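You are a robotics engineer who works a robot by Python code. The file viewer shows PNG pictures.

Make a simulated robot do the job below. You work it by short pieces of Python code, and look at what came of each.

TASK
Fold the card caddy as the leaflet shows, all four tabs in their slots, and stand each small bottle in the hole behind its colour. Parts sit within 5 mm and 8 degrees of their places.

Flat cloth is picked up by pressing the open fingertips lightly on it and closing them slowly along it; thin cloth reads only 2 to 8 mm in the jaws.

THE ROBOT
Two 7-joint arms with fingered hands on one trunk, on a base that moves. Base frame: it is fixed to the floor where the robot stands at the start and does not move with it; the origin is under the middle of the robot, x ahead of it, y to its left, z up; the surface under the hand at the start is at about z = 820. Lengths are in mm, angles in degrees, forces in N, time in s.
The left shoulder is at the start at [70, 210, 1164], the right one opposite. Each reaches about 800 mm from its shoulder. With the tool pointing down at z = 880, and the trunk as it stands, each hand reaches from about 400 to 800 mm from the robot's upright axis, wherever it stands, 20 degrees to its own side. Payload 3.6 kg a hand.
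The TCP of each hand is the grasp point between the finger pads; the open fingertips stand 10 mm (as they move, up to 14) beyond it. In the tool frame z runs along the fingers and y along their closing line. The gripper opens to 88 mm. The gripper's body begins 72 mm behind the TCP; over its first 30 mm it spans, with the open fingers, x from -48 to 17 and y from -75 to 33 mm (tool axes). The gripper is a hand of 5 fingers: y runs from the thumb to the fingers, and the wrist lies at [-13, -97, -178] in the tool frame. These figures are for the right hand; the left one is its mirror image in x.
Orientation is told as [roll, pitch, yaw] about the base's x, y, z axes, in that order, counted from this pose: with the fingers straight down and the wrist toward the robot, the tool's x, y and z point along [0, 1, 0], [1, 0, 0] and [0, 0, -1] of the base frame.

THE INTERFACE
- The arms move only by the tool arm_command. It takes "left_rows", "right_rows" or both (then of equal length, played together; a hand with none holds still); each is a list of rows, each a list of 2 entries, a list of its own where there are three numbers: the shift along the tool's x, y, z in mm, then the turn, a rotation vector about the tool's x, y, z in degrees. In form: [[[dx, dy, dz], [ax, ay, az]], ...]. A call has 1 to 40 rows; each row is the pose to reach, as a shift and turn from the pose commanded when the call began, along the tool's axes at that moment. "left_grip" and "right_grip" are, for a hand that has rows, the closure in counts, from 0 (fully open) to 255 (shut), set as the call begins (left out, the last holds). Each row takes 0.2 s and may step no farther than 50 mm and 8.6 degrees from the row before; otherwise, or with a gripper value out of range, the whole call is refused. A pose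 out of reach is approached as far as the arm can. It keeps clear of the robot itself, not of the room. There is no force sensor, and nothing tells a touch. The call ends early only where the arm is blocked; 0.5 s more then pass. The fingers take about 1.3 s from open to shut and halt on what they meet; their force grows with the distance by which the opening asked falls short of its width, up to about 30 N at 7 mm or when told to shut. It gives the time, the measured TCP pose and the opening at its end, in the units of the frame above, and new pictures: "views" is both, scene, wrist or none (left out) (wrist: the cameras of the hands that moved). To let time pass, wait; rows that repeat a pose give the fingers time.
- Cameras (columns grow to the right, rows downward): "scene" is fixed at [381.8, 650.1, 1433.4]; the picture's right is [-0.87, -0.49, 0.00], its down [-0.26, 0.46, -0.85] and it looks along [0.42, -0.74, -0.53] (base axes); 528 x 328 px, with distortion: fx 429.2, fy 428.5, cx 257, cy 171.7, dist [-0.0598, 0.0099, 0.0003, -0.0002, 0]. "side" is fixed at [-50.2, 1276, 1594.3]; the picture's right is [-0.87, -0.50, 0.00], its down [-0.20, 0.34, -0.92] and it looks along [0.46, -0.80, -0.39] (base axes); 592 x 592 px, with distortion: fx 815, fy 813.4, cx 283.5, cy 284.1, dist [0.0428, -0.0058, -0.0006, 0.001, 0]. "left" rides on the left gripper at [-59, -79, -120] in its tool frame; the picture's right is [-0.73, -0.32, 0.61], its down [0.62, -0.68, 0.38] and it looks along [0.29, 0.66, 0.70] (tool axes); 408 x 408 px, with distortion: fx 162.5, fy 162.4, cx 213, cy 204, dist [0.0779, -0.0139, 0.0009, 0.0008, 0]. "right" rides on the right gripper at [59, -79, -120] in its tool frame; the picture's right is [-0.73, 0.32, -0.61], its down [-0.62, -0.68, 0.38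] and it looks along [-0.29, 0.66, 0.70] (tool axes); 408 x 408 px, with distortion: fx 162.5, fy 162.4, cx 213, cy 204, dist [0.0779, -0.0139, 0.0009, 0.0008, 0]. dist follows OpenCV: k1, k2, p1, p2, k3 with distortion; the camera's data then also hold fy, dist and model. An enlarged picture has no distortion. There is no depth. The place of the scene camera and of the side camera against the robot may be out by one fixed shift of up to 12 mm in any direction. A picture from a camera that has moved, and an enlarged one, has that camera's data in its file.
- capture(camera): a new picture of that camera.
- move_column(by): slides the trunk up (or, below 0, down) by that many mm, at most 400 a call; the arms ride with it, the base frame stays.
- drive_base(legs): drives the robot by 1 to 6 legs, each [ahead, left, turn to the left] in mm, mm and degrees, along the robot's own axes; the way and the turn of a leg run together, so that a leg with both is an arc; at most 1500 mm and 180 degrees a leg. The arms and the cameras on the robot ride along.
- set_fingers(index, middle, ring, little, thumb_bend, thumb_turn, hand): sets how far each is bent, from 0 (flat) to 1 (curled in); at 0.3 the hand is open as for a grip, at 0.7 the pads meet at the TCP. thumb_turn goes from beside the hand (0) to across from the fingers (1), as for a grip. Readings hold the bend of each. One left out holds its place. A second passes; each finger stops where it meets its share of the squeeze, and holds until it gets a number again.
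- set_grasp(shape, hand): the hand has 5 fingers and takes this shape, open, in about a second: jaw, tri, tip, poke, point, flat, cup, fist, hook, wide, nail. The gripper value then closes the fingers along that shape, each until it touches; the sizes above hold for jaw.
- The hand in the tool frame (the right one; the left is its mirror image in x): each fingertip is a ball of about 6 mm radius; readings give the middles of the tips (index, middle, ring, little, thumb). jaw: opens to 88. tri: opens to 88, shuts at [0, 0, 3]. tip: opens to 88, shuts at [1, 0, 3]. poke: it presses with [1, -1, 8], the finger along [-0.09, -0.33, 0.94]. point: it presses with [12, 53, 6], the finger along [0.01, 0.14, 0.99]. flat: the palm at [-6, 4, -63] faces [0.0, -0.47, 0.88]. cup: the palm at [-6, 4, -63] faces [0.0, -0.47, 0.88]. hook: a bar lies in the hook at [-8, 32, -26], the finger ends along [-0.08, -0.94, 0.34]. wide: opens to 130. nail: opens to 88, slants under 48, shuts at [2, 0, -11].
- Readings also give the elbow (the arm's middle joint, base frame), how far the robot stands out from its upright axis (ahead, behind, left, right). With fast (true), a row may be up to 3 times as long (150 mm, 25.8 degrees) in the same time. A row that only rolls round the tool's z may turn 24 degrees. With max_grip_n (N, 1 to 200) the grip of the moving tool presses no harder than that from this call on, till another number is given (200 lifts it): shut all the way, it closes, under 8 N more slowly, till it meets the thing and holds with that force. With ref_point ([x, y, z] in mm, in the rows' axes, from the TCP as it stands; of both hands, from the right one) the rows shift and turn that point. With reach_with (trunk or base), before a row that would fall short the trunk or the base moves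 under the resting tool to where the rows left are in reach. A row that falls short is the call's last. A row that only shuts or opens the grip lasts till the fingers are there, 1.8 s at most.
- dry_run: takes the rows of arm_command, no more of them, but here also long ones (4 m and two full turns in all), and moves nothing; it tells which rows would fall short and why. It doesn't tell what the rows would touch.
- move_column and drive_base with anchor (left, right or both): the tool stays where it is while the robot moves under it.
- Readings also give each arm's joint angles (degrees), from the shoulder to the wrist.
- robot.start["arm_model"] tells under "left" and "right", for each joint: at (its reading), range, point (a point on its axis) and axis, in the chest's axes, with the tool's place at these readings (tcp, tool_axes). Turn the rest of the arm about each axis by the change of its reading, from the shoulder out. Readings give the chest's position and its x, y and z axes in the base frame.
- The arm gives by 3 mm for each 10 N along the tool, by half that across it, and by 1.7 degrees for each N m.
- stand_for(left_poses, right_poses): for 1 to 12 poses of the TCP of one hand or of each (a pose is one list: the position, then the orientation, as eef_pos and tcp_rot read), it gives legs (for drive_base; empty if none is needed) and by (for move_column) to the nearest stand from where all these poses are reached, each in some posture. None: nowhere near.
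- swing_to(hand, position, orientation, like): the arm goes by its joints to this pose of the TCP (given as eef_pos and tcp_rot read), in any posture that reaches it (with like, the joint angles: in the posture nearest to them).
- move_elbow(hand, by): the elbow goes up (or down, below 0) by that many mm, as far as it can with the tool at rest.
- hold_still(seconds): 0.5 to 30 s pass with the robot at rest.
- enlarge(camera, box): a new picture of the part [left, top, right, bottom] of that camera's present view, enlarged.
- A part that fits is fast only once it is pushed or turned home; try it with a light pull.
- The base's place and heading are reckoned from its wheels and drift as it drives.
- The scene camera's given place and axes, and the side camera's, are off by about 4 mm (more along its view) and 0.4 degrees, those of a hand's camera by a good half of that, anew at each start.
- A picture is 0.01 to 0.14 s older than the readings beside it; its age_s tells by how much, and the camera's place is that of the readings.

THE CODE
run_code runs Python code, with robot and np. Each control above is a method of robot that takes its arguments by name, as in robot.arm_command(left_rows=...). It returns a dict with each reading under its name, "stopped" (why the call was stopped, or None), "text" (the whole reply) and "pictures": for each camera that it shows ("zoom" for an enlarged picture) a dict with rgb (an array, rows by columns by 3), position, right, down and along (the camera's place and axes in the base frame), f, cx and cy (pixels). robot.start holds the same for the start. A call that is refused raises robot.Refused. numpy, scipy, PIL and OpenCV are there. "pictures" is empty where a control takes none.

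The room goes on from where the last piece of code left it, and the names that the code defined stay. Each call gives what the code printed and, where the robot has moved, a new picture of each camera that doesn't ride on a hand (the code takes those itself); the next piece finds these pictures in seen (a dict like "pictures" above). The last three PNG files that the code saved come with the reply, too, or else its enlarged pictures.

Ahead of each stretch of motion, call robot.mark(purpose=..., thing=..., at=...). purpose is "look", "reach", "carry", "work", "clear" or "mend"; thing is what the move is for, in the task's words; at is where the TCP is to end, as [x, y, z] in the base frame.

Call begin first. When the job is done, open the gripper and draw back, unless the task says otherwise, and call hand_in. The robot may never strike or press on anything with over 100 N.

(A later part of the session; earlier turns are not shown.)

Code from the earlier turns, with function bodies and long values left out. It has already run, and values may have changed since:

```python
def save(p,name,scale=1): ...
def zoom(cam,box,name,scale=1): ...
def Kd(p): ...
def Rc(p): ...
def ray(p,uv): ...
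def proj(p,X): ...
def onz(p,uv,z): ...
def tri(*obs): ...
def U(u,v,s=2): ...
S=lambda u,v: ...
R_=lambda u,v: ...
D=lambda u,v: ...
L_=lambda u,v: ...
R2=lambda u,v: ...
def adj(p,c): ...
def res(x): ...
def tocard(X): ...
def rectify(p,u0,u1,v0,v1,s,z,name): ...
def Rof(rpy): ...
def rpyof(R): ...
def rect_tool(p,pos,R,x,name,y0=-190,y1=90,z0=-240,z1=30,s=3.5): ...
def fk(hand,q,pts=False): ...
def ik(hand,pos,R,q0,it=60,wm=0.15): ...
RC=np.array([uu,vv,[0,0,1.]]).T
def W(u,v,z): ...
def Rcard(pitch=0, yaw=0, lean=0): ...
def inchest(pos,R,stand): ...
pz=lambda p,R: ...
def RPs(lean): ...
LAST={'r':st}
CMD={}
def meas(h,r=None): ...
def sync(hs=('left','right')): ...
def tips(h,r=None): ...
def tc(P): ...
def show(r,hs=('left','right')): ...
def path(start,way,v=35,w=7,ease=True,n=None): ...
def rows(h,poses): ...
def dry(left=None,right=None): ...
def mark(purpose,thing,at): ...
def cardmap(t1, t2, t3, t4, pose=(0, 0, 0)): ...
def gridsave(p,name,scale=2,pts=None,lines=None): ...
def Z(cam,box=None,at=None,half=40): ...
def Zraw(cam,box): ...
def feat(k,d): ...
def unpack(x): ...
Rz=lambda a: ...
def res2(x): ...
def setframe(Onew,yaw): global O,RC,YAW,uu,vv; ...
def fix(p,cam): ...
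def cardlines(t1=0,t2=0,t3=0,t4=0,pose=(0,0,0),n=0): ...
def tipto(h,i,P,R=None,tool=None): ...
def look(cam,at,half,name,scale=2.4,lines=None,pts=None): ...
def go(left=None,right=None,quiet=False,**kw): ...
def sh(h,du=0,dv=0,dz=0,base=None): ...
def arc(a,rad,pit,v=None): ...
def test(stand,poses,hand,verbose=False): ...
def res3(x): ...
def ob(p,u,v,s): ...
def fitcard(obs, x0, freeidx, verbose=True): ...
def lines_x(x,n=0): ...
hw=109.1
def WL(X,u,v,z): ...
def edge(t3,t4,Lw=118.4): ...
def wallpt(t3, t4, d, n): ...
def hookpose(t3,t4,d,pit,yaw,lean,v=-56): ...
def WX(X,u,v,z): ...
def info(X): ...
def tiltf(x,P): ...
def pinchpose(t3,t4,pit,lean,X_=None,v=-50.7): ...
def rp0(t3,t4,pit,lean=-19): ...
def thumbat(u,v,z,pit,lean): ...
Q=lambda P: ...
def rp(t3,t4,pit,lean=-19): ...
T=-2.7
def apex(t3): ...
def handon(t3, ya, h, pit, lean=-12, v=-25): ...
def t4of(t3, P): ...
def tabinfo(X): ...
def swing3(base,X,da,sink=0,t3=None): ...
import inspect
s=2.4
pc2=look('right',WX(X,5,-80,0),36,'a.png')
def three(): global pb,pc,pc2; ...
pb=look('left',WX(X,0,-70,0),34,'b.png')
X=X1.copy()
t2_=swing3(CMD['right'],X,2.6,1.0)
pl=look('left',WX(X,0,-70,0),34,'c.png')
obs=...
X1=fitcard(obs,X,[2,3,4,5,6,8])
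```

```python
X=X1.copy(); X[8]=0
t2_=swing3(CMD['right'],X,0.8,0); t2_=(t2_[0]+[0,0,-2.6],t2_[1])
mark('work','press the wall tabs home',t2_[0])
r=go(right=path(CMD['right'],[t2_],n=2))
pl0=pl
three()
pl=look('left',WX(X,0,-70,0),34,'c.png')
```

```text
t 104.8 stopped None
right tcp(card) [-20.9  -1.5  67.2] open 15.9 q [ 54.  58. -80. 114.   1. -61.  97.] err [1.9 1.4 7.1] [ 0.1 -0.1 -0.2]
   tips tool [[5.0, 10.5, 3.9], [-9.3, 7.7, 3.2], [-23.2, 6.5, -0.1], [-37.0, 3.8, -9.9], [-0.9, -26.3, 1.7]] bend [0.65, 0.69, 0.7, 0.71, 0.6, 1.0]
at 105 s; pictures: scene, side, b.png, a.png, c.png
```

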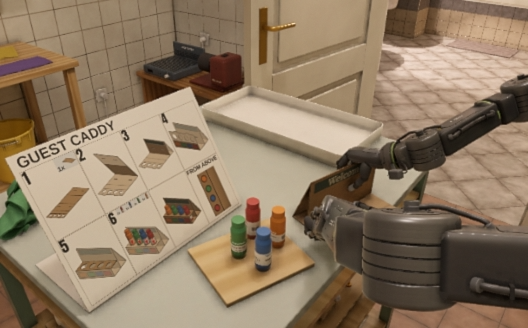

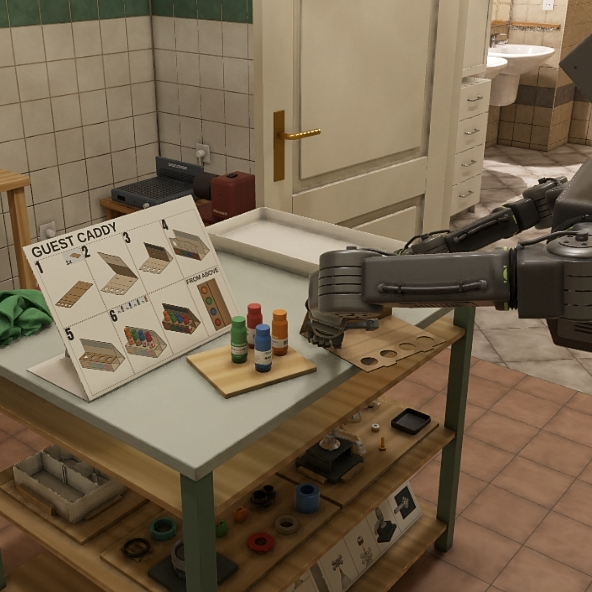

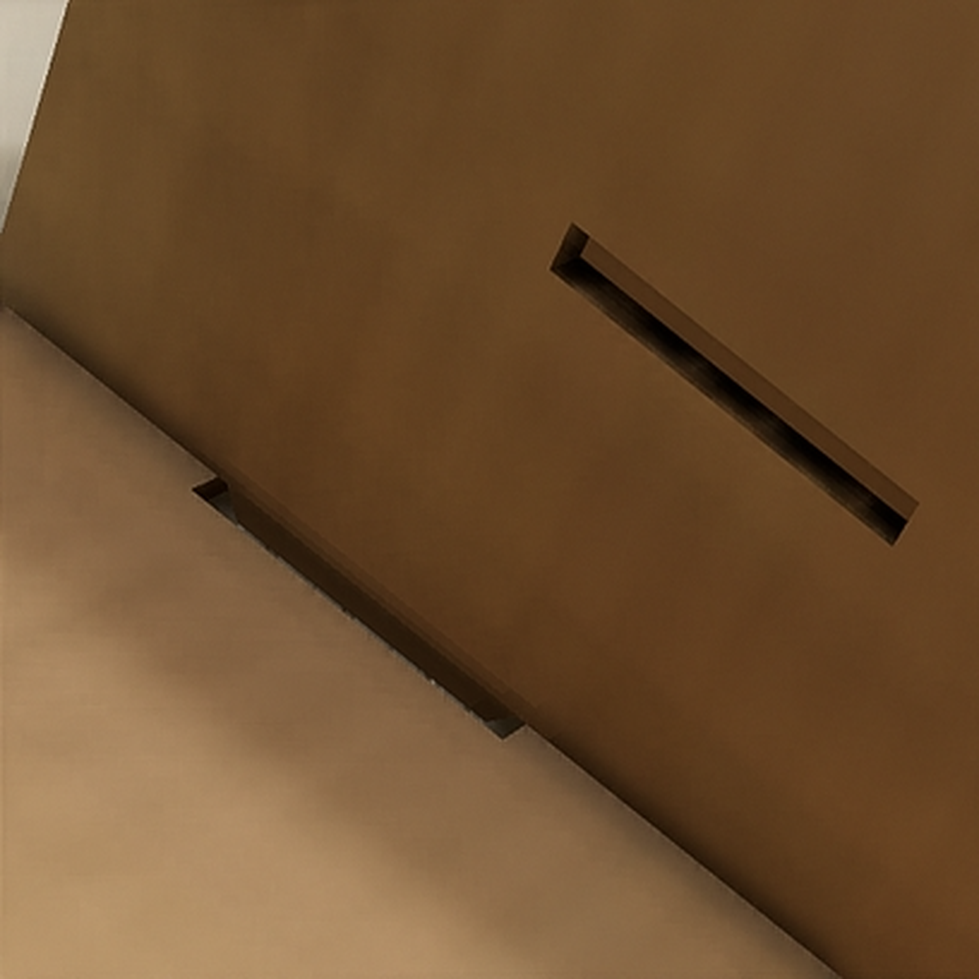

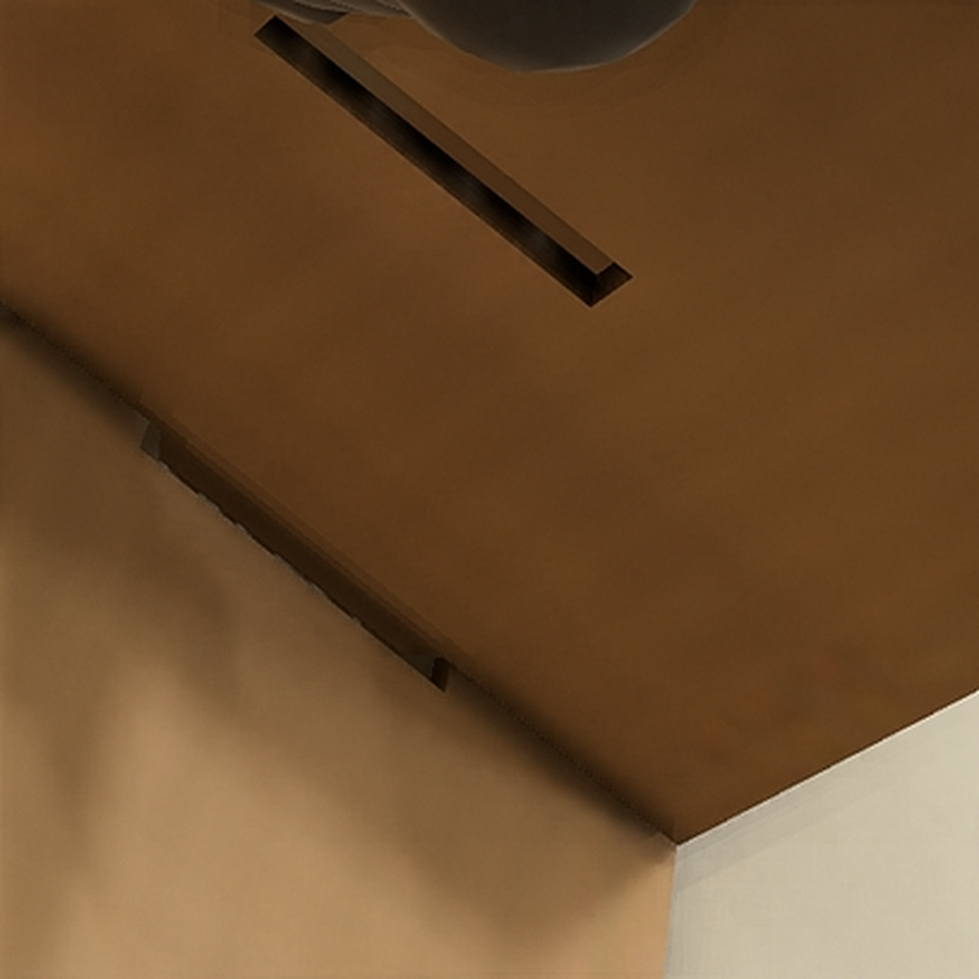

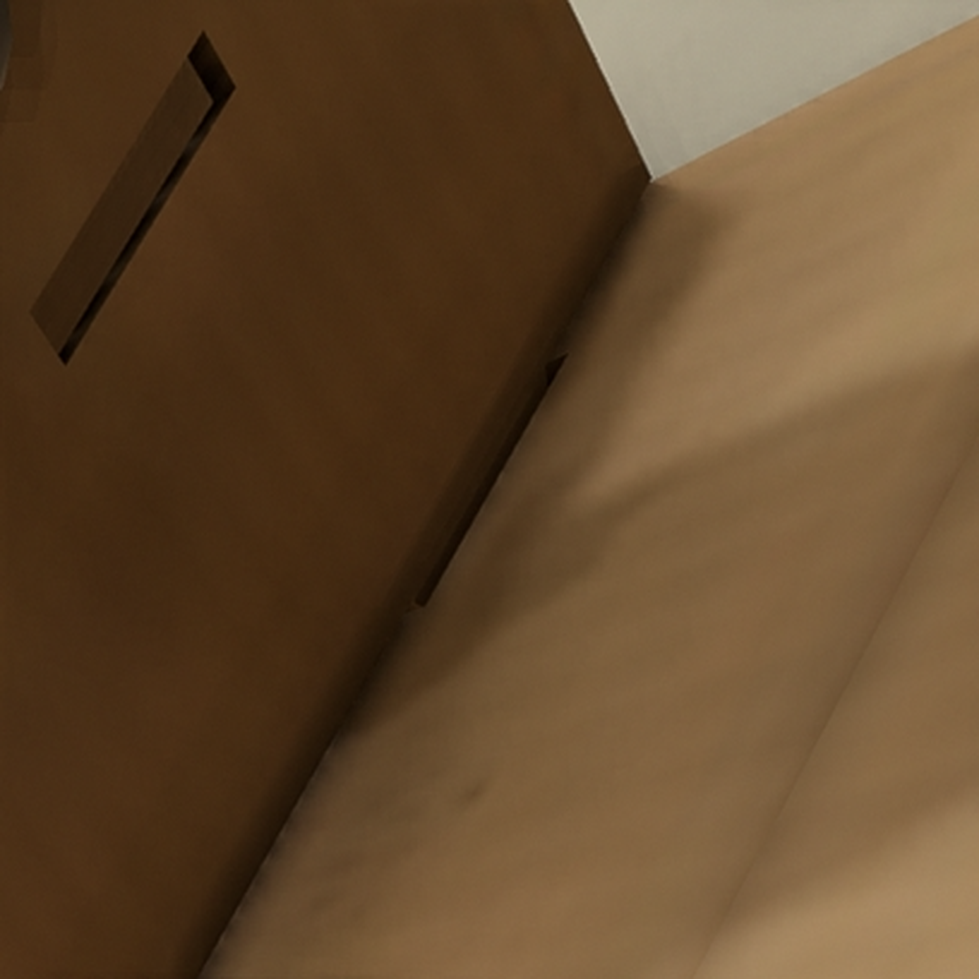

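```python
pm,Rm=meas('right'); up=(pm+[0,0,2.0],CMD['right'][1])
mark('work','light pull on the wall to check its tabs',up[0])
r=go(right=path(CMD['right'],[up],n=2))
pl1=look('left',WX(X,0,-70,0),34,'d.png')
up2=(pm+[0,0,4.0],CMD['right'][1])
r=go(right=[up2,up2],right_grip=165)
pl=look('left',WX(X,0,-70,0),34,'c.png')
pc=look('right',WX(X,-3,0,10),95,'b.png')
pa=look('scene',WX(X,10,0,70),50,'a.png')
```

```text
t 105.7 stopped None
right tcp(card) [-19.4  -2.6  69.7] open 14.9 q [ 54.  58. -80. 114.   2. -62.  96.] err [ 1.5 -1.   0.5] [-0.1  0.3 -0.1]
   tips tool [[4.5, 8.6, 3.1], [-9.0, 6.7, 2.9], [-23.0, 4.3, -0.1], [-35.1, 3.3, -9.6], [-0.1, -27.3, 1.9]] bend [0.66, 0.69, 0.7, 0.72, 0.55, 1.0]
t 107.6 stopped None
right tcp(card) [-19.3  -0.7  69.5] open 31.3 q [ 54.  58. -80. 114.   2. -62.  96.] err [ 1.6  0.8 -1.7] [-0.1  0.2 -0.1]
   tips tool [[4.9, 22.0, 3.1], [-9.5, 20.4, 3.9], [-22.6, 22.6, -0.2], [-34.5, 22.8, -9.7], [0.1, -23.1, 1.3]] bend [0.56, 0.56, 0.56, 0.56, 0.55, 1.0]
at 108 s; pictures: scene, side, c.png, b.png, a.png
```

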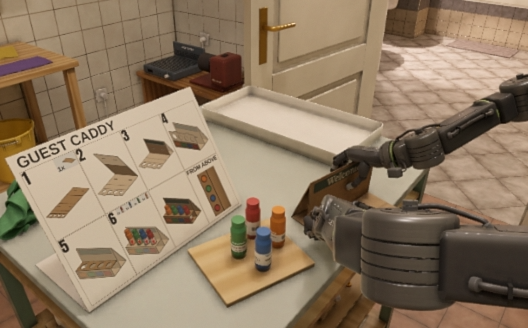

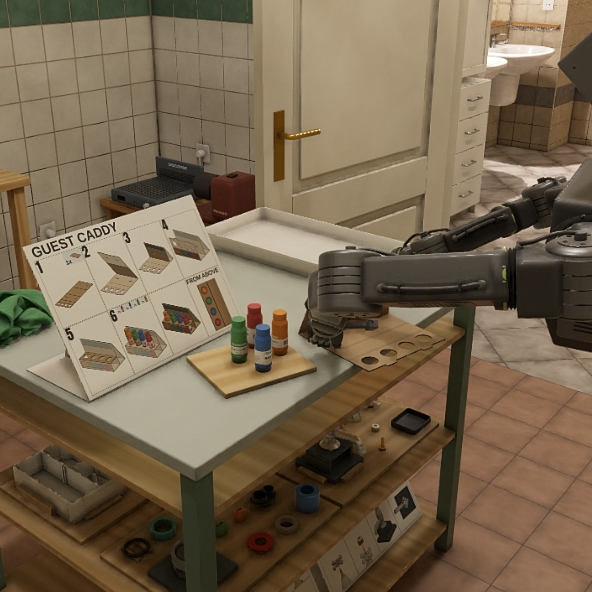

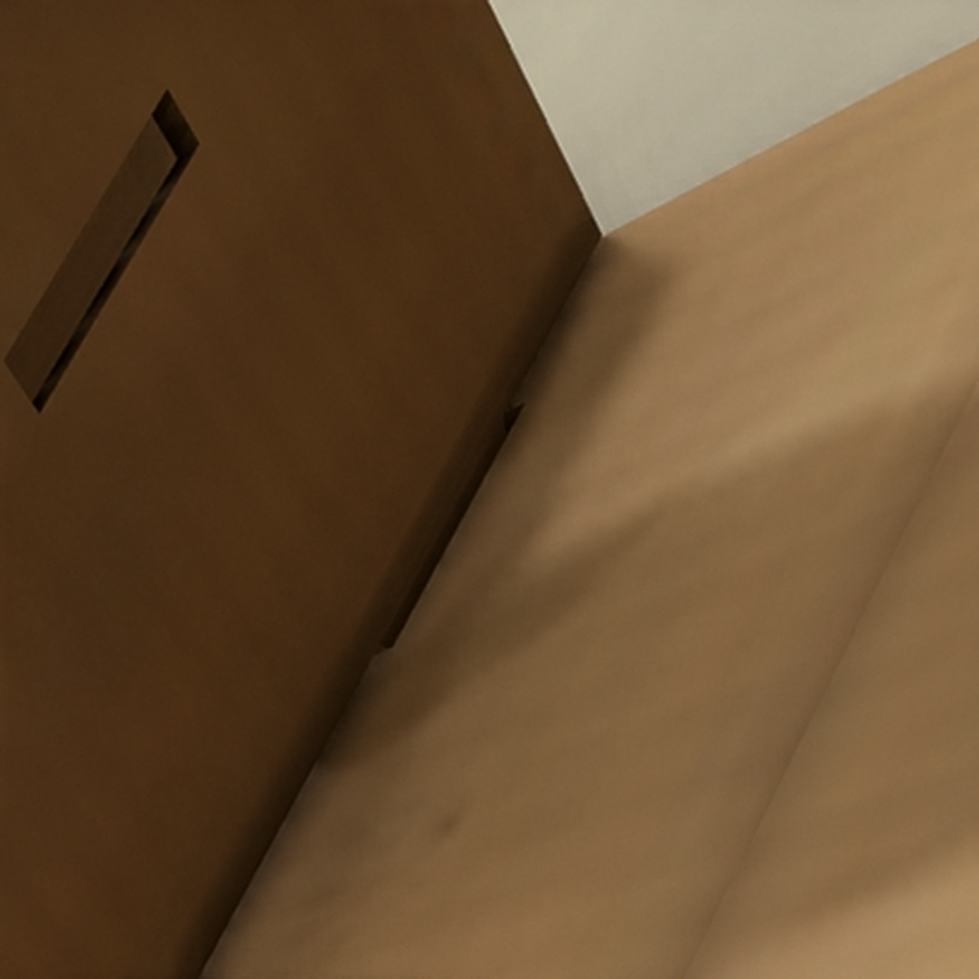

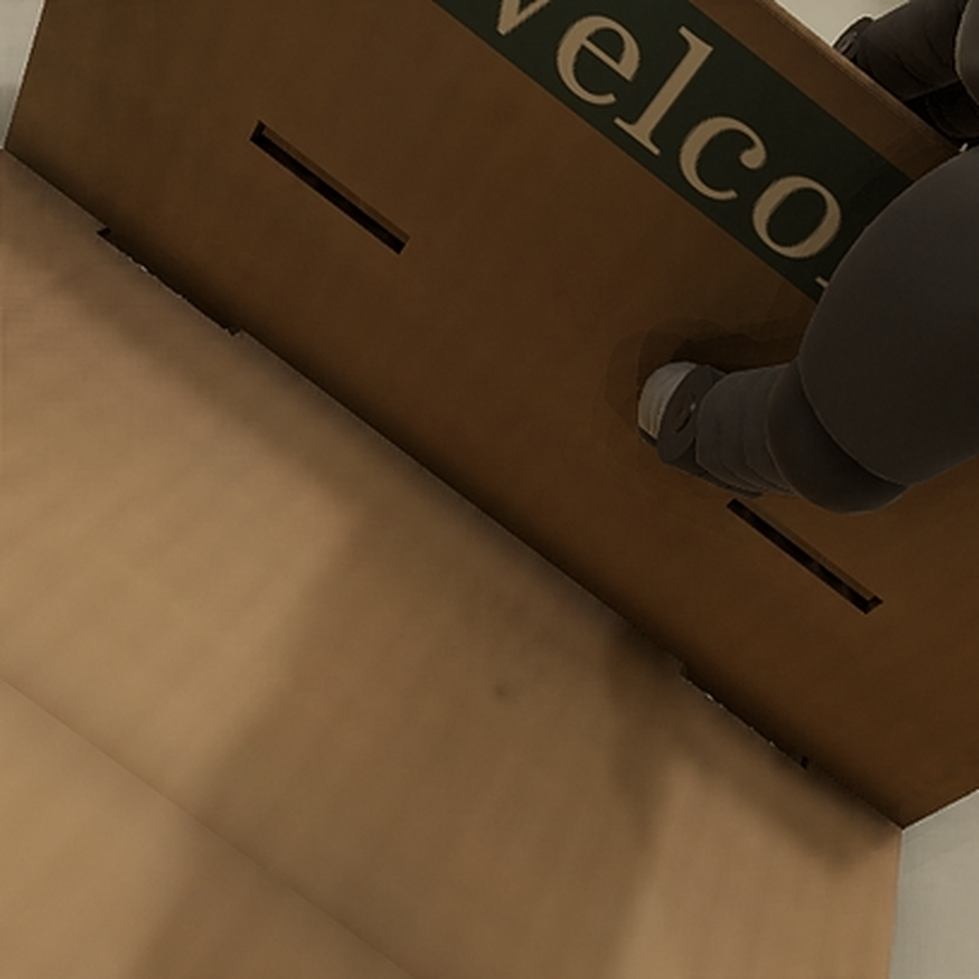

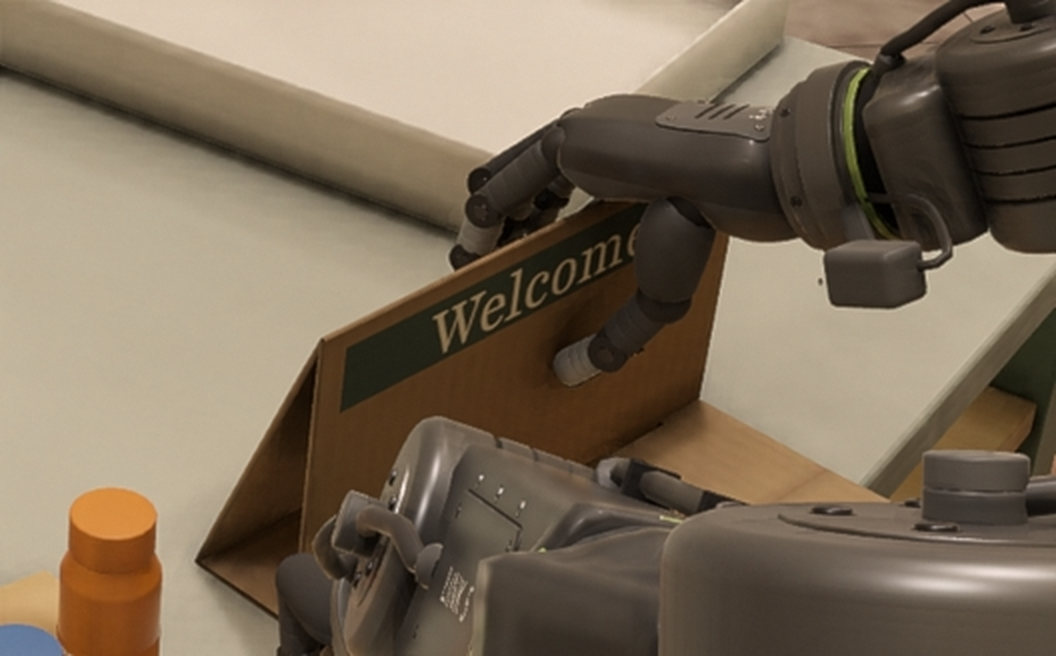

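```python
pb=look('right',WX(X,5,70,10),42,'b.png')
pc2=look('right',WX(X,5,-80,10),42,'a.png')
pl=Z('left'); save(pl,'c.png',2.4)
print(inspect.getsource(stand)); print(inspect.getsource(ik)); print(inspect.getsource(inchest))
print(robot.start['arm_model']['left']['range'],robot.start['arm_model']['right']['range'])
print(LAST['r']['text'])
```

```text
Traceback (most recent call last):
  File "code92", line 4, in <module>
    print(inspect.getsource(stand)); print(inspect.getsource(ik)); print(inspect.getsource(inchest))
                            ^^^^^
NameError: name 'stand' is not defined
at 108 s; pictures: b.png, a.png, c.png
```

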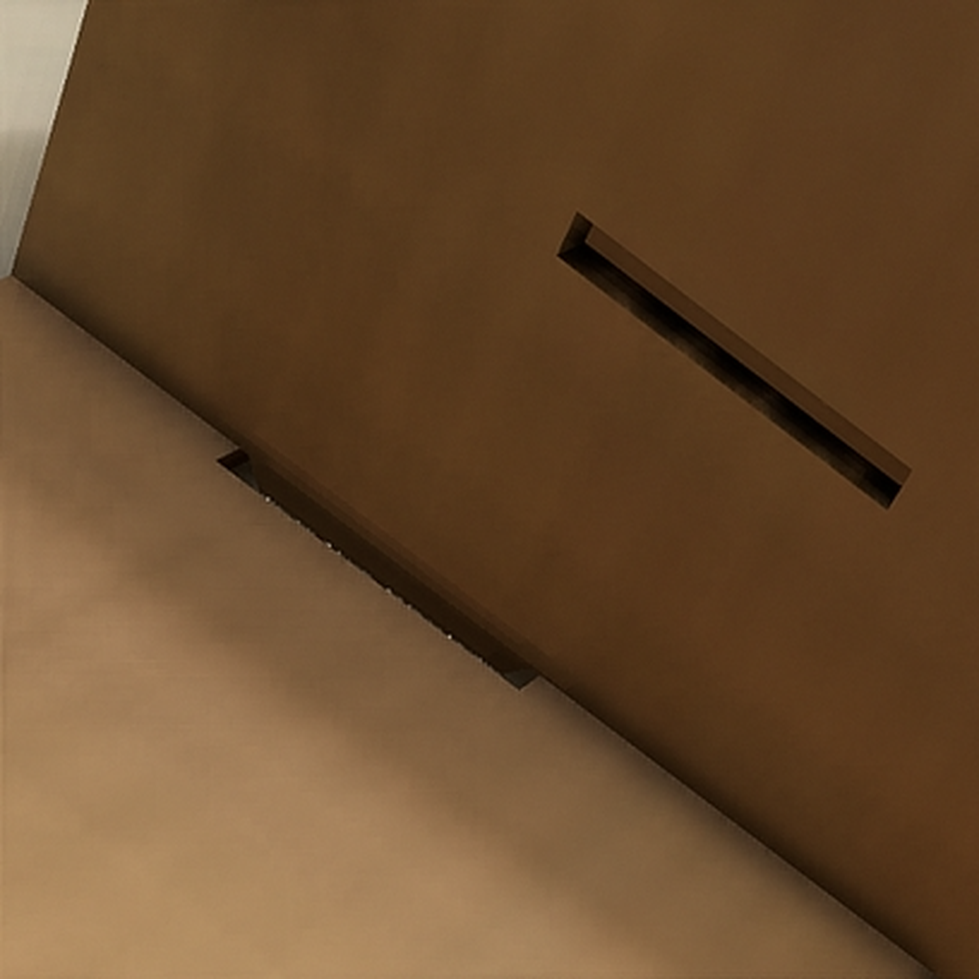

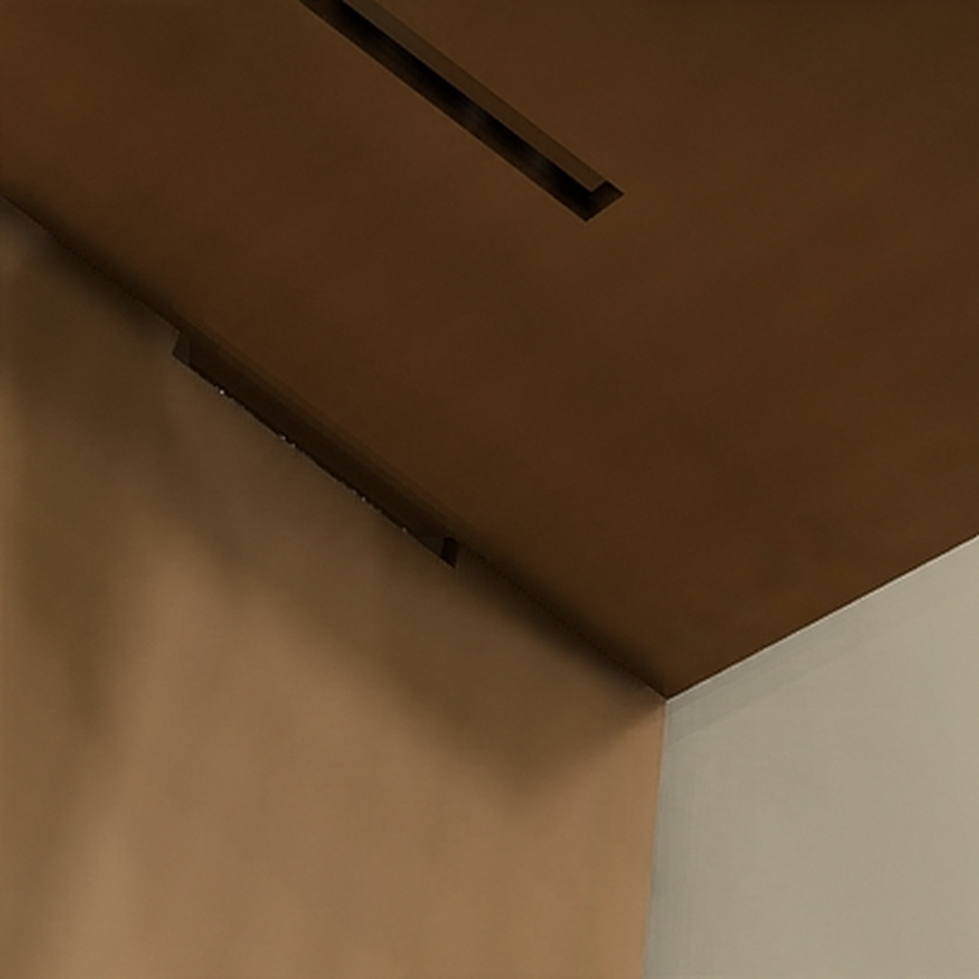

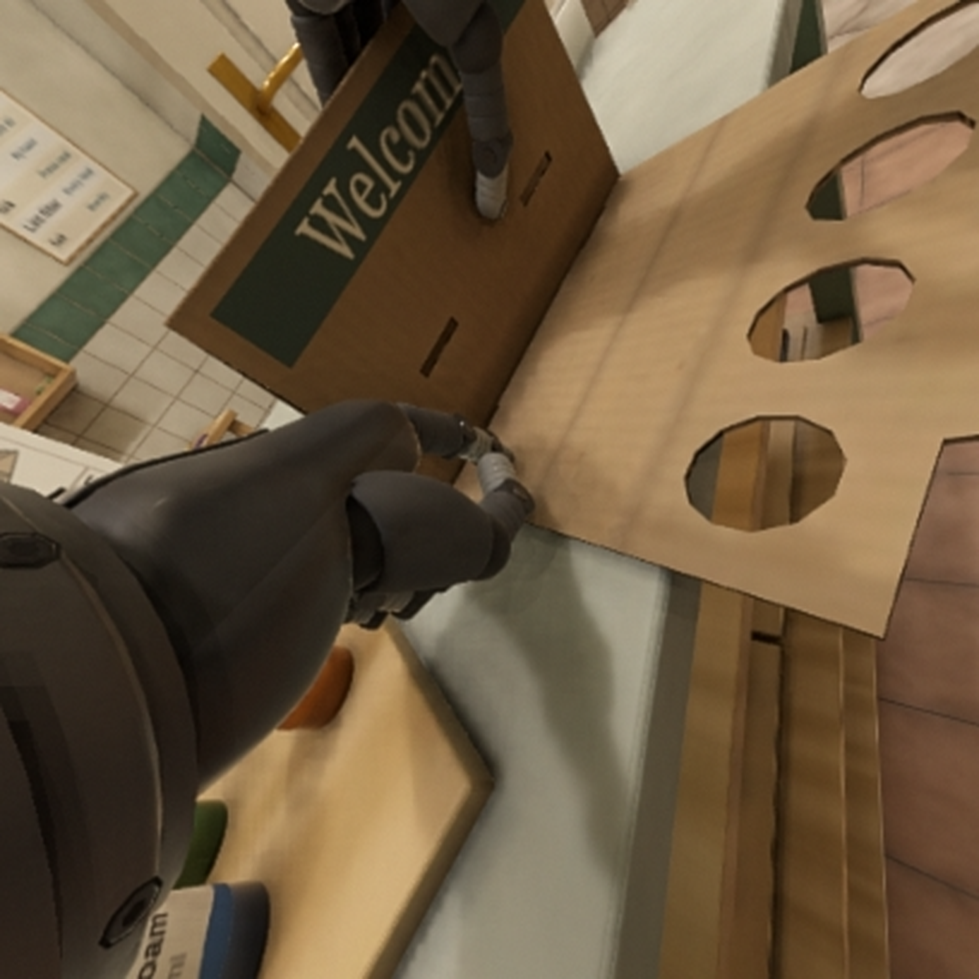

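```python
obs=[(*ob(pb,215,460,s),(-2.4,85.8)),(*ob(pb,519,690,s),(-2.4,53.8)),
(*ob(pc2,171,354,s),(-2.4,-53.8)),(*ob(pc2,455,569,s),(-2.4,-85.8)),
(*ob(pb,578,211,s),(253,67.8,T)),(*ob(pb,556,254,s),(257.8,67.8,T)),(*ob(pb,913,470,s),(253,35.8,T)),(*ob(pb,889,511,s),(257.8,35.8,T)),
(*ob(pc2,625,194,s),(253,-67.8,T)),(*ob(pc2,586,222,s),(257.8,-67.8,T)),
(*ob(pb,11,275,s),(297.9,hw,T)),(*ob(pc2,667,700,s),(297.9,-hw,T))]
X1=fitcard(obs,X,[2,3,4,5,6,8]); tabinfo(X1); info(X1)
obl=[(*ob(pl,884,638,s),(-162.9,hw)),(*ob(pl,943,439,s),(-162.9,66.3)),(*ob(pl,621,174,s),(297.9,-hw,T)),(*ob(pl,166,325,s),(179.7,hw,T)),(*ob(pl,454,318,s),(253,35.8,T)),(*ob(pl,427,377,s),(257.8,67.8,T))]
X2=fitcard(obl,X1,[4,5,6,8])
X=X1.copy(); X[8]=0
f=cardmap(*X[:4]); print('slot',f(253,0,T),f(257.8,0,T),f(255.4,0,0))
print(robot.start['arm_model']['left']['range'],robot.start['arm_model']['right']['range'])
print(LAST['r']['text'])
```

```text
t1,t2,t3,t4,u,v,yaw,tilt,dz [  0.    0.  112.2 158.4 -28.7  15.  -10.    0.    0.1   0. ] res mm [0.2 0.2 0.2 0.2 0.3 0.1 0.1 0.2 0.2 0.2 0.1 0.1]
tab tip (local u,z) [ 0.3 -1.9] radius about c3 48.169643772737196
edge [-36.4 -38.5   1.7] c4 [-40.4 -37.8 119.5] c3 [ 37.9 114.1   0.1] [   0.2 -100.9    0.1] c2 [-68.  132.6   0.1] [-105.7  -82.3    0.1]
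left tip on base [-33.   85.1   3.5] right tcp on wall [230.2 -13.8  11.1] tips [array([224. ,  -5.3,  31.3]), array([227.4, -19.3,  33.1]), array([224.7, -32.5,  36.5]), array([240.1, -16.8,  -9.6])]
t1,t2,t3,t4,u,v,yaw,tilt,dz [  0.    0.  112.2 158.4 -29.7  15.2  -9.9   0.   -1.    0. ] res mm [0.4 1.  0.2 0.7 1.1 1. ]
slot [-1.6  0.  46.4] [-1.5  0.  41.6] [ 1.1  0.  44. ]
[[-66.0, 170.0], [-23.0, 147.0], [-147.0, 147.0], [2.0, 144.0], [-164.0, 164.0], [-81.0, 81.0], [-172.0, 172.0]] [[-66.0, 170.0], [-23.0, 147.0], [-147.0, 147.0], [2.0, 144.0], [-164.0, 164.0], [-81.0, 81.0], [-172.0, 172.0]]
time: 107.6
left_eef_pos: [596.7, -14.6, 820.2]
left_tcp_rot: [-0.2, -6.6, -56.7]
left_opening: 0.0
left_shape: point
left_bend: [0.29, 1.0, 1.0, 1.0, 0.99, 0.87]
left_fingertips: [[-11.2, 53.0, 0.4], [7.7, -5.8, -48.8], [21.2, -8.4, -51.6], [30.7, -7.9, -55.5], [-14.3, 25.7, -23.3]]
left_joint angles: [82.8, 12.7, -118.5, 77.4, 72.1, -16.4, 21.9]
left_elbow: [407.2, 303.4, 1135.3]
right_eef_pos: [622.8, -173.3, 891.8]
right_tcp_rot: [8.8, -22.9, -12.1]
right_opening: 31.3
right_shape: jaw
right_bend: [0.56, 0.56, 0.56, 0.56, 0.55, 1.0]
right_fingertips: [[4.9, 22.0, 3.1], [-9.5, 20.4, 3.9], [-22.6, 22.6, -0.2], [-34.5, 22.8, -9.7], [0.1, -23.1, 1.3]]
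right_joint angles: [54.1, 58.0, -79.9, 114.2, 2.0, -61.8, 96.1]
right_elbow: [290.7, -412.1, 1083.8]
right joints allow a turn about the tool's z of: [20.0, -340.0]
trunk travel left (down, up): [-725.0, 215.0]
robot x, y, heading: [45.7, 32.9, 2.7]
stands out: [601.0, 267.0, 328.0, 525.0]
chest position: [49.4, 32.3, 1187.9]
chest axes: [[0.9989, 0.0473, -0.0019], [-0.0473, 0.9989, 0.0008], [0.0019, -0.0007, 1.0]]
at 108 s; pictures: none, as the robot has not moved
```

```python
X[4]=-28.9
def chain(t2,t1,a,n=0):
    # point a mm from c1 along the deck, n mm out from its middle plane on the outer side
    a2=np.radians(t2); a1=np.radians(t2+t1)
    c1=np.array([-59,-1.35])+45.9*np.array([-np.cos(a2),np.sin(a2)])
    return c1+a*np.array([-np.cos(a1),np.sin(a1)])+n*np.array([-np.sin(a1),-np.cos(a1)])
FOLD=[(0,0,46,76),(18,9,44.5,74),(36,19,42.5,71),(54,30,40.5,66),(69,41,39,61),(78,52,38,56),(81,63,37,51),(80,76,36,46),(78,88,35,42),(77,97,34.5,40)]
def foldposes(hand,yaw,lean=0,dp=0,v=0):
    t=np.array([12 if hand=='right' else -12,53,6.]); out=[]
    for t2,t1,a,p in FOLD:
        q=chain(t2,t1,a,7.35); R=Rcard(p+dp,X[6]+yaw,lean); out.append((WX(X,q[0],v,q[1])-R@t,R))
    return out
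def anchor(hand,v,lean,pit=11,z=105): return (WX(X,2.2,v,z),Rcard(pit,X[6],lean))
for t2,t1,a,p in FOLD: print(t2,t1,chain(t2,t1,a,7.35).round(1),chain(t2,t1,65).round(1))
cur=(49.4,32.3,2.7,1188)
for yaw in (0,-15,-30):
    print('left fold yaw',yaw,test(cur,foldposes('left',yaw)[::-1],'left'))
for yaw in (0,15,30):
    print('right fold yaw',yaw,test(cur,foldposes('right',yaw)[::-1],'right'))
for lean in (-20,-35,-50): print('right anchor',lean,test(cur,[anchor('right',-55,lean)],'right',True))
for lean in (20,35,50): print('left anchor',lean,test(cur,[anchor('left',55,lean)],'left',True))
```

```text
0 0 [-150.9   -8.7] [-169.9   -1.4]
18 9 [-145.6   26.5] [-160.6   42.3]
36 19 [-126.5   56.2] [-133.4   78.9]
54 30 [-97.5  75.3] [-92.8 100.4]
69 41 [-69.   80.7] [-53.2 102.6]
78 52 [-49.7  77.4] [-26.8  93.3]
81 63 [-40.6  71.7] [-13.6  82.2]
80 76 [-37.1  65.2] [-7.6 70.3]
78 88 [-36.4  59.1] [-5.5 59.3]
77 97 [-35.8  54.3] [-4.7 50.2]
left fold yaw 0 [25. 24. 23. 23. 24. 25. 27. 23. 16.  9.]
left fold yaw -15 [32. 32. 31. 29. 27. 32. 36. 29. 21. 13.]
left fold yaw -30 [37. 36. 35. 33. 31. 29. 29. 28. 28. 24.]
right fold yaw 0 [17. 26. 29. 30. 29. 26. 21. 14.  8.  3.]
right fold yaw 15 [15. 24. 26. 28. 30. 32. 27. 19. 12.  7.]
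right fold yaw 30 [25. 25. 27. 29. 31. 32. 28. 19. 13.  7.]
[ 53.  68. -71. 119.  23. -57.  96.] 0.0 24
right anchor -20 [24.]
[ 43.  73. -64. 117.  18. -38. 106.] 0.0 27
right anchor -35 [27.]
[ 24.  72. -48. 112.   7. -20. 119.] 0.0 32
right anchor -50 [32.]
[ 71.   5. -86.  73.  43. -42.  62.] 0.0 28
left anchor 20 [28.]
[ 72.   9. -90.  71.  61. -24.  58.] 0.0 32
left anchor 35 [32.]
[ 64.   9. -81.  64.  97. -19.  20.] 0.0 32
left anchor 50 [32.]
at 108 s; pictures: none, as the robot has not moved
```

```python
e=RC@Rz(X[6])
A0=anchor('right',-36,-28,z=108)
b0=CMD['right']; w1=(b0[0]+e@[-5,-3,8],b0[1])
rp=path(b0,[w1,A0],v=18,w=5)
dry(right=rp)
mark('reach','caddy ridge, to hold it',A0[0])
r=go(right=rp,right_grip=140,max_grip_n=200)
pa=look('scene',WX(X,0,-30,100),35,'a.png')
pr=look('right',tips('right')[4],70,'b.png')
pl=look('left',WX(X,0,-36,110),50,'c.png')
def loc(P): return (np.atleast_2d(P)-WX(X,0,0,0))@(RC@Rz(X[6]))
print(loc(tips('right')).round(1))
```

```text
every row is in reach
right fingertips at the last pose, as now bent (base frame): [[629.0, -193.0, 933.0], [625.0, -204.0, 926.0], [622.0, -218.0, 923.0], [617.0, -233.0, 926.0], [587.0, -182.0, 923.0]]
t 109.5 stopped None
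right tcp(card) [-32.  -22.4 106.5] open 39.5 q [ 54.  68. -73. 118.  20. -50. 103.] err [ 1.  -1.5 -1.5] [-0.1 -0.2 -0.2]
   tips tool [[5.5, 25.6, 3.0], [-9.0, 26.1, 2.5], [-22.6, 26.6, 0.2], [-34.9, 28.3, -9.6], [0.2, -26.8, 2.1]] bend [0.52, 0.52, 0.53, 0.52, 0.51, 1.0]
[[ 28.6 -31.1 111.4]
 [ 30.2 -44.2 105.2]
 [ 31.5 -57.3 101.1]
 [ 32.6 -72.7 104.3]
 [-22.5 -36.1  99.5]]
at 110 s; pictures: scene, side, a.png, b.png, c.png
```

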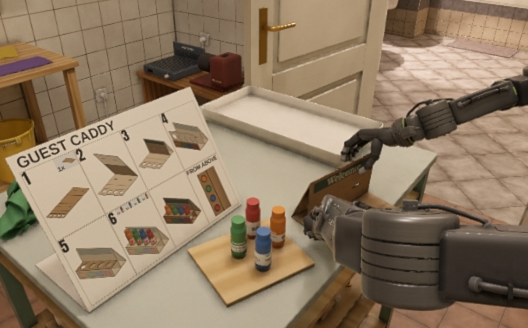

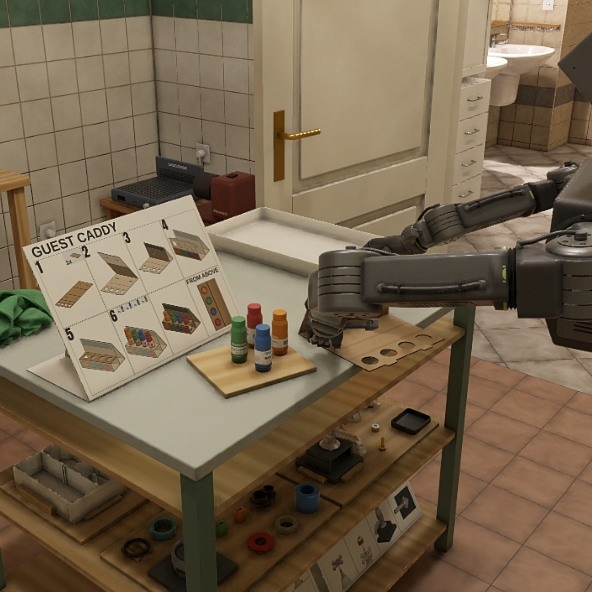

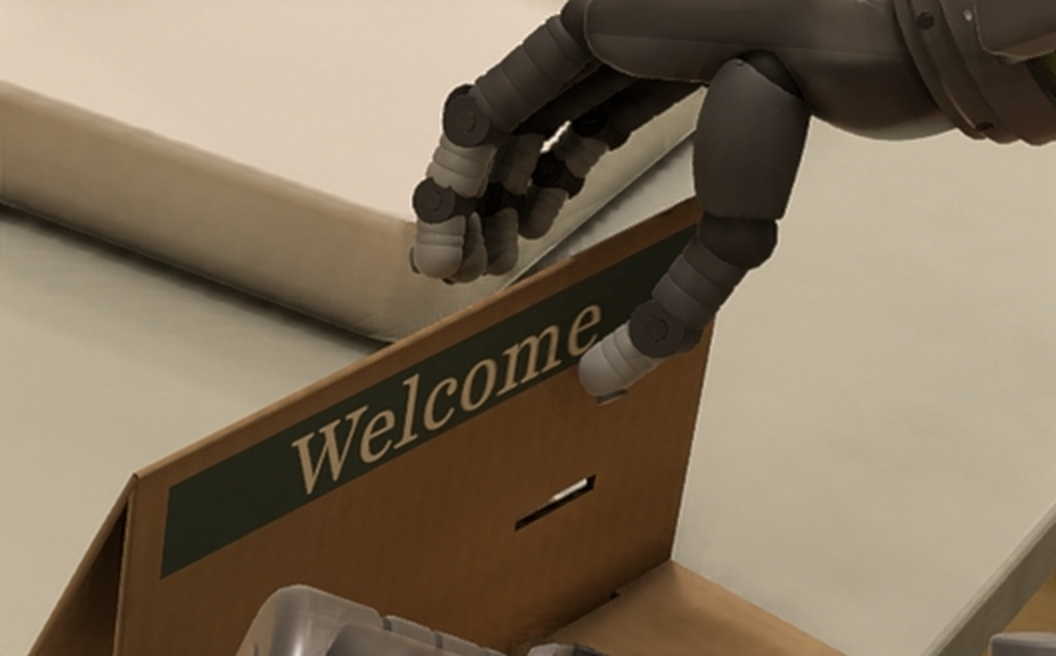

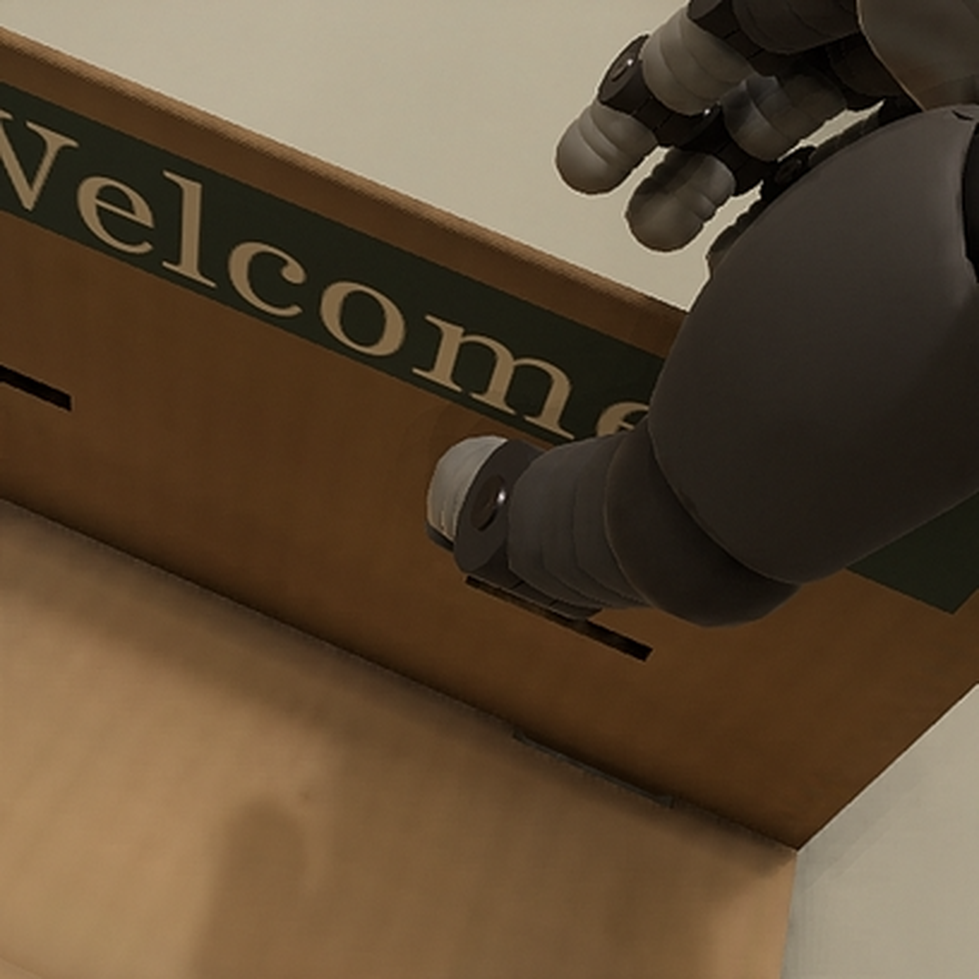

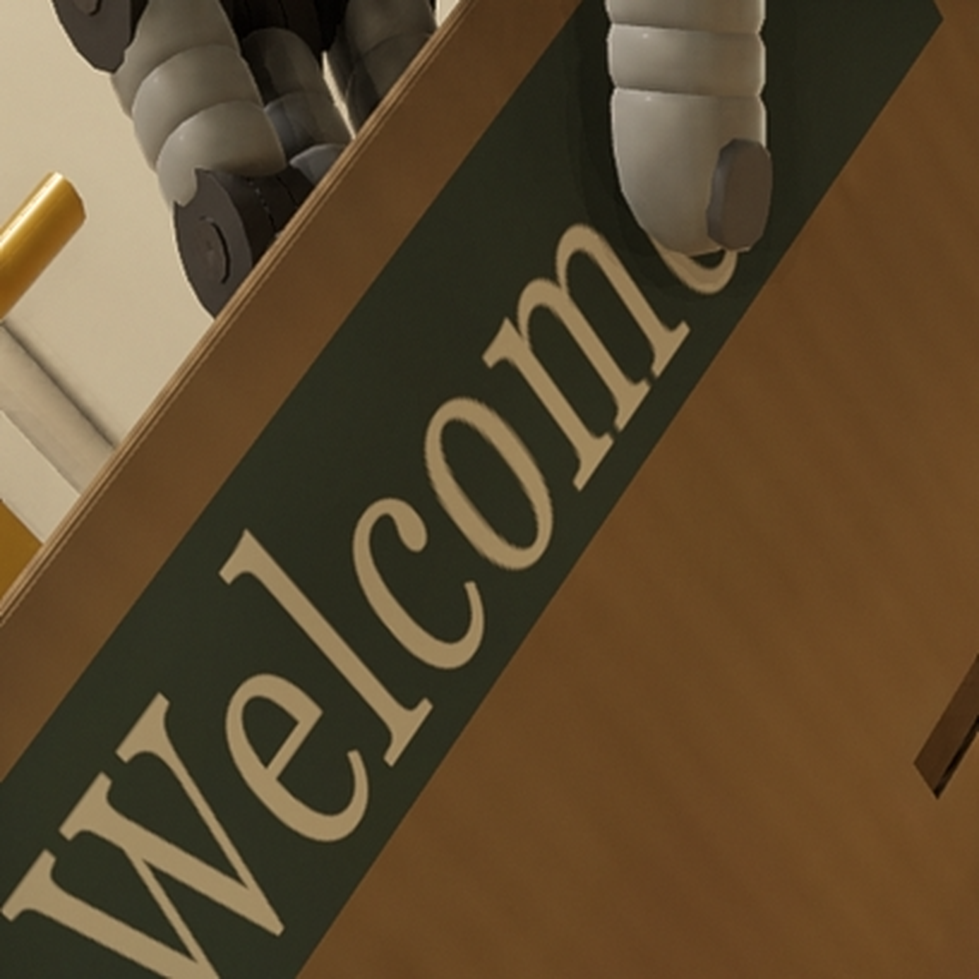

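```python
A1=anchor('right',-36,-28,z=112); A1=(A1[0]+e@[-1,0,0],A1[1])
r=go(right=[A1,A1,A1],right_grip=255,max_grip_n=20)
print(loc(tips('right')).round(1))
A2=(A1[0]+[0,0,-4.5],A1[1])
mark('work','hold the caddy down by its ridge',A2[0])
LT=np.array([-12,53,6.])
def lp(u,v,z,pit,yaw,lean=0):
    R=Rcard(pit,X[6]+yaw,lean); return (WX(X,u,v,z)-R@LT,R)
l0=CMD['left']; l1=(l0[0]+[0,0,14],l0[1])
way=[l1,lp(-75,72,45,15,-33),lp(-140,40,45,42,-26)]
lpth=path(l0,way,v=28,w=6)
dry(left=lpth)
r=go(right=[A2])
mark('reach','caddy deck, from below',way[-1][0])
r=go(left=lpth)
r=robot.set_fingers(thumb_bend=0.8,thumb_turn=1.0,hand='left'); LAST['r']=r
print(r['left_fingertips'],r['left_bend']); print(loc(tips('left')).round(1)); print(loc(tips('right')).round(1))
pa=look('scene',WX(X,-50,0,60),60,'a.png')
pr=Z('right'); save(pr,'b.png',2.4)
pl=Z('left'); save(pl,'c.png',2.4)
```

```text
t 110.7 stopped None
right tcp(card) [-32.6 -22.2 109.5] open 11.5 q [ 54.  69. -73. 119.  20. -50. 103.] err [ 1.3 -1.5 -2.5] [-0.1 -0.2 -0.2]
   tips tool [[4.6, 9.7, 4.4], [-9.2, 9.2, 3.2], [-23.4, 9.7, -0.2], [-36.0, 12.4, -9.3], [-0.4, -14.6, 2.4]] bend [0.66, 0.67, 0.67, 0.66, 0.62, 1.0]
[[ 12.6 -31.2 109.6]
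 [ 13.1 -43.9 104.3]
 [ 14.3 -58.1 100.8]
 [ 16.5 -73.5 103.4]
 [-11.1 -36.4 104.4]]
every row is in reach
left fingertips at the last pose, as now bent (base frame): [[499.0, -65.0, 872.0], [461.0, 3.0, 868.0], [468.0, 15.0, 870.0], [473.0, 24.0, 873.0], [472.0, -42.0, 871.0]]
t 111.8 stopped None
right tcp(card) [-33.  -22.5 109.1] open 1.6 q [ 54.  69. -73. 119.  20. -50. 103.] err [ 0.9 -1.8  1.6] [-0.3 -0.5 -0.2]
   tips tool [[9.4, 2.0, 2.1], [-8.6, 5.1, 3.8], [-22.3, 6.8, 0.2], [-35.4, 3.5, -8.7], [0.9, -11.2, 2.0]] bend [0.71, 0.7, 0.7, 0.71, 0.65, 1.0]
t 114.3 stopped None
left tcp(card) [-188.7  114.8   16.2] open 80.6 q [ 24.  30. -70. 109. -28. -21.  63.] err [-0.7  1.1  2.2] [ 0.1  0.2 -0.1]
   tips tool [[-10.3, 51.9, 0.2], [7.7, -5.8, -48.8], [21.2, -8.4, -51.6], [30.7, -7.9, -55.5], [-14.3, 25.7, -23.3]] bend [0.3, 1.0, 1.0, 1.0, 0.99, 0.87]
[[-10.3, 51.9, 0.2], [7.7, -5.8, -48.8], [21.2, -8.4, -51.6], [30.7, -7.9, -55.5], [-3.9, 10.6, -5.1]] [0.3, 1.0, 1.0, 1.0, 0.89, 0.98]
[[-144.5   44.4   50.5]
 [-204.5   93.9   48.4]
 [-201.9  107.7   48.7]
 [-199.8  117.2   52. ]
 [-172.4   65.2   26.8]]
[[  5.4 -34.1 111.1]
 [  8.3 -42.8 104.1]
 [  8.1 -58.3 100.3]
 [  7.1 -73.9 102.5]
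 [ -7.  -36.2 106.8]]
at 115 s; pictures: scene, side, a.png, b.png, c.png
```

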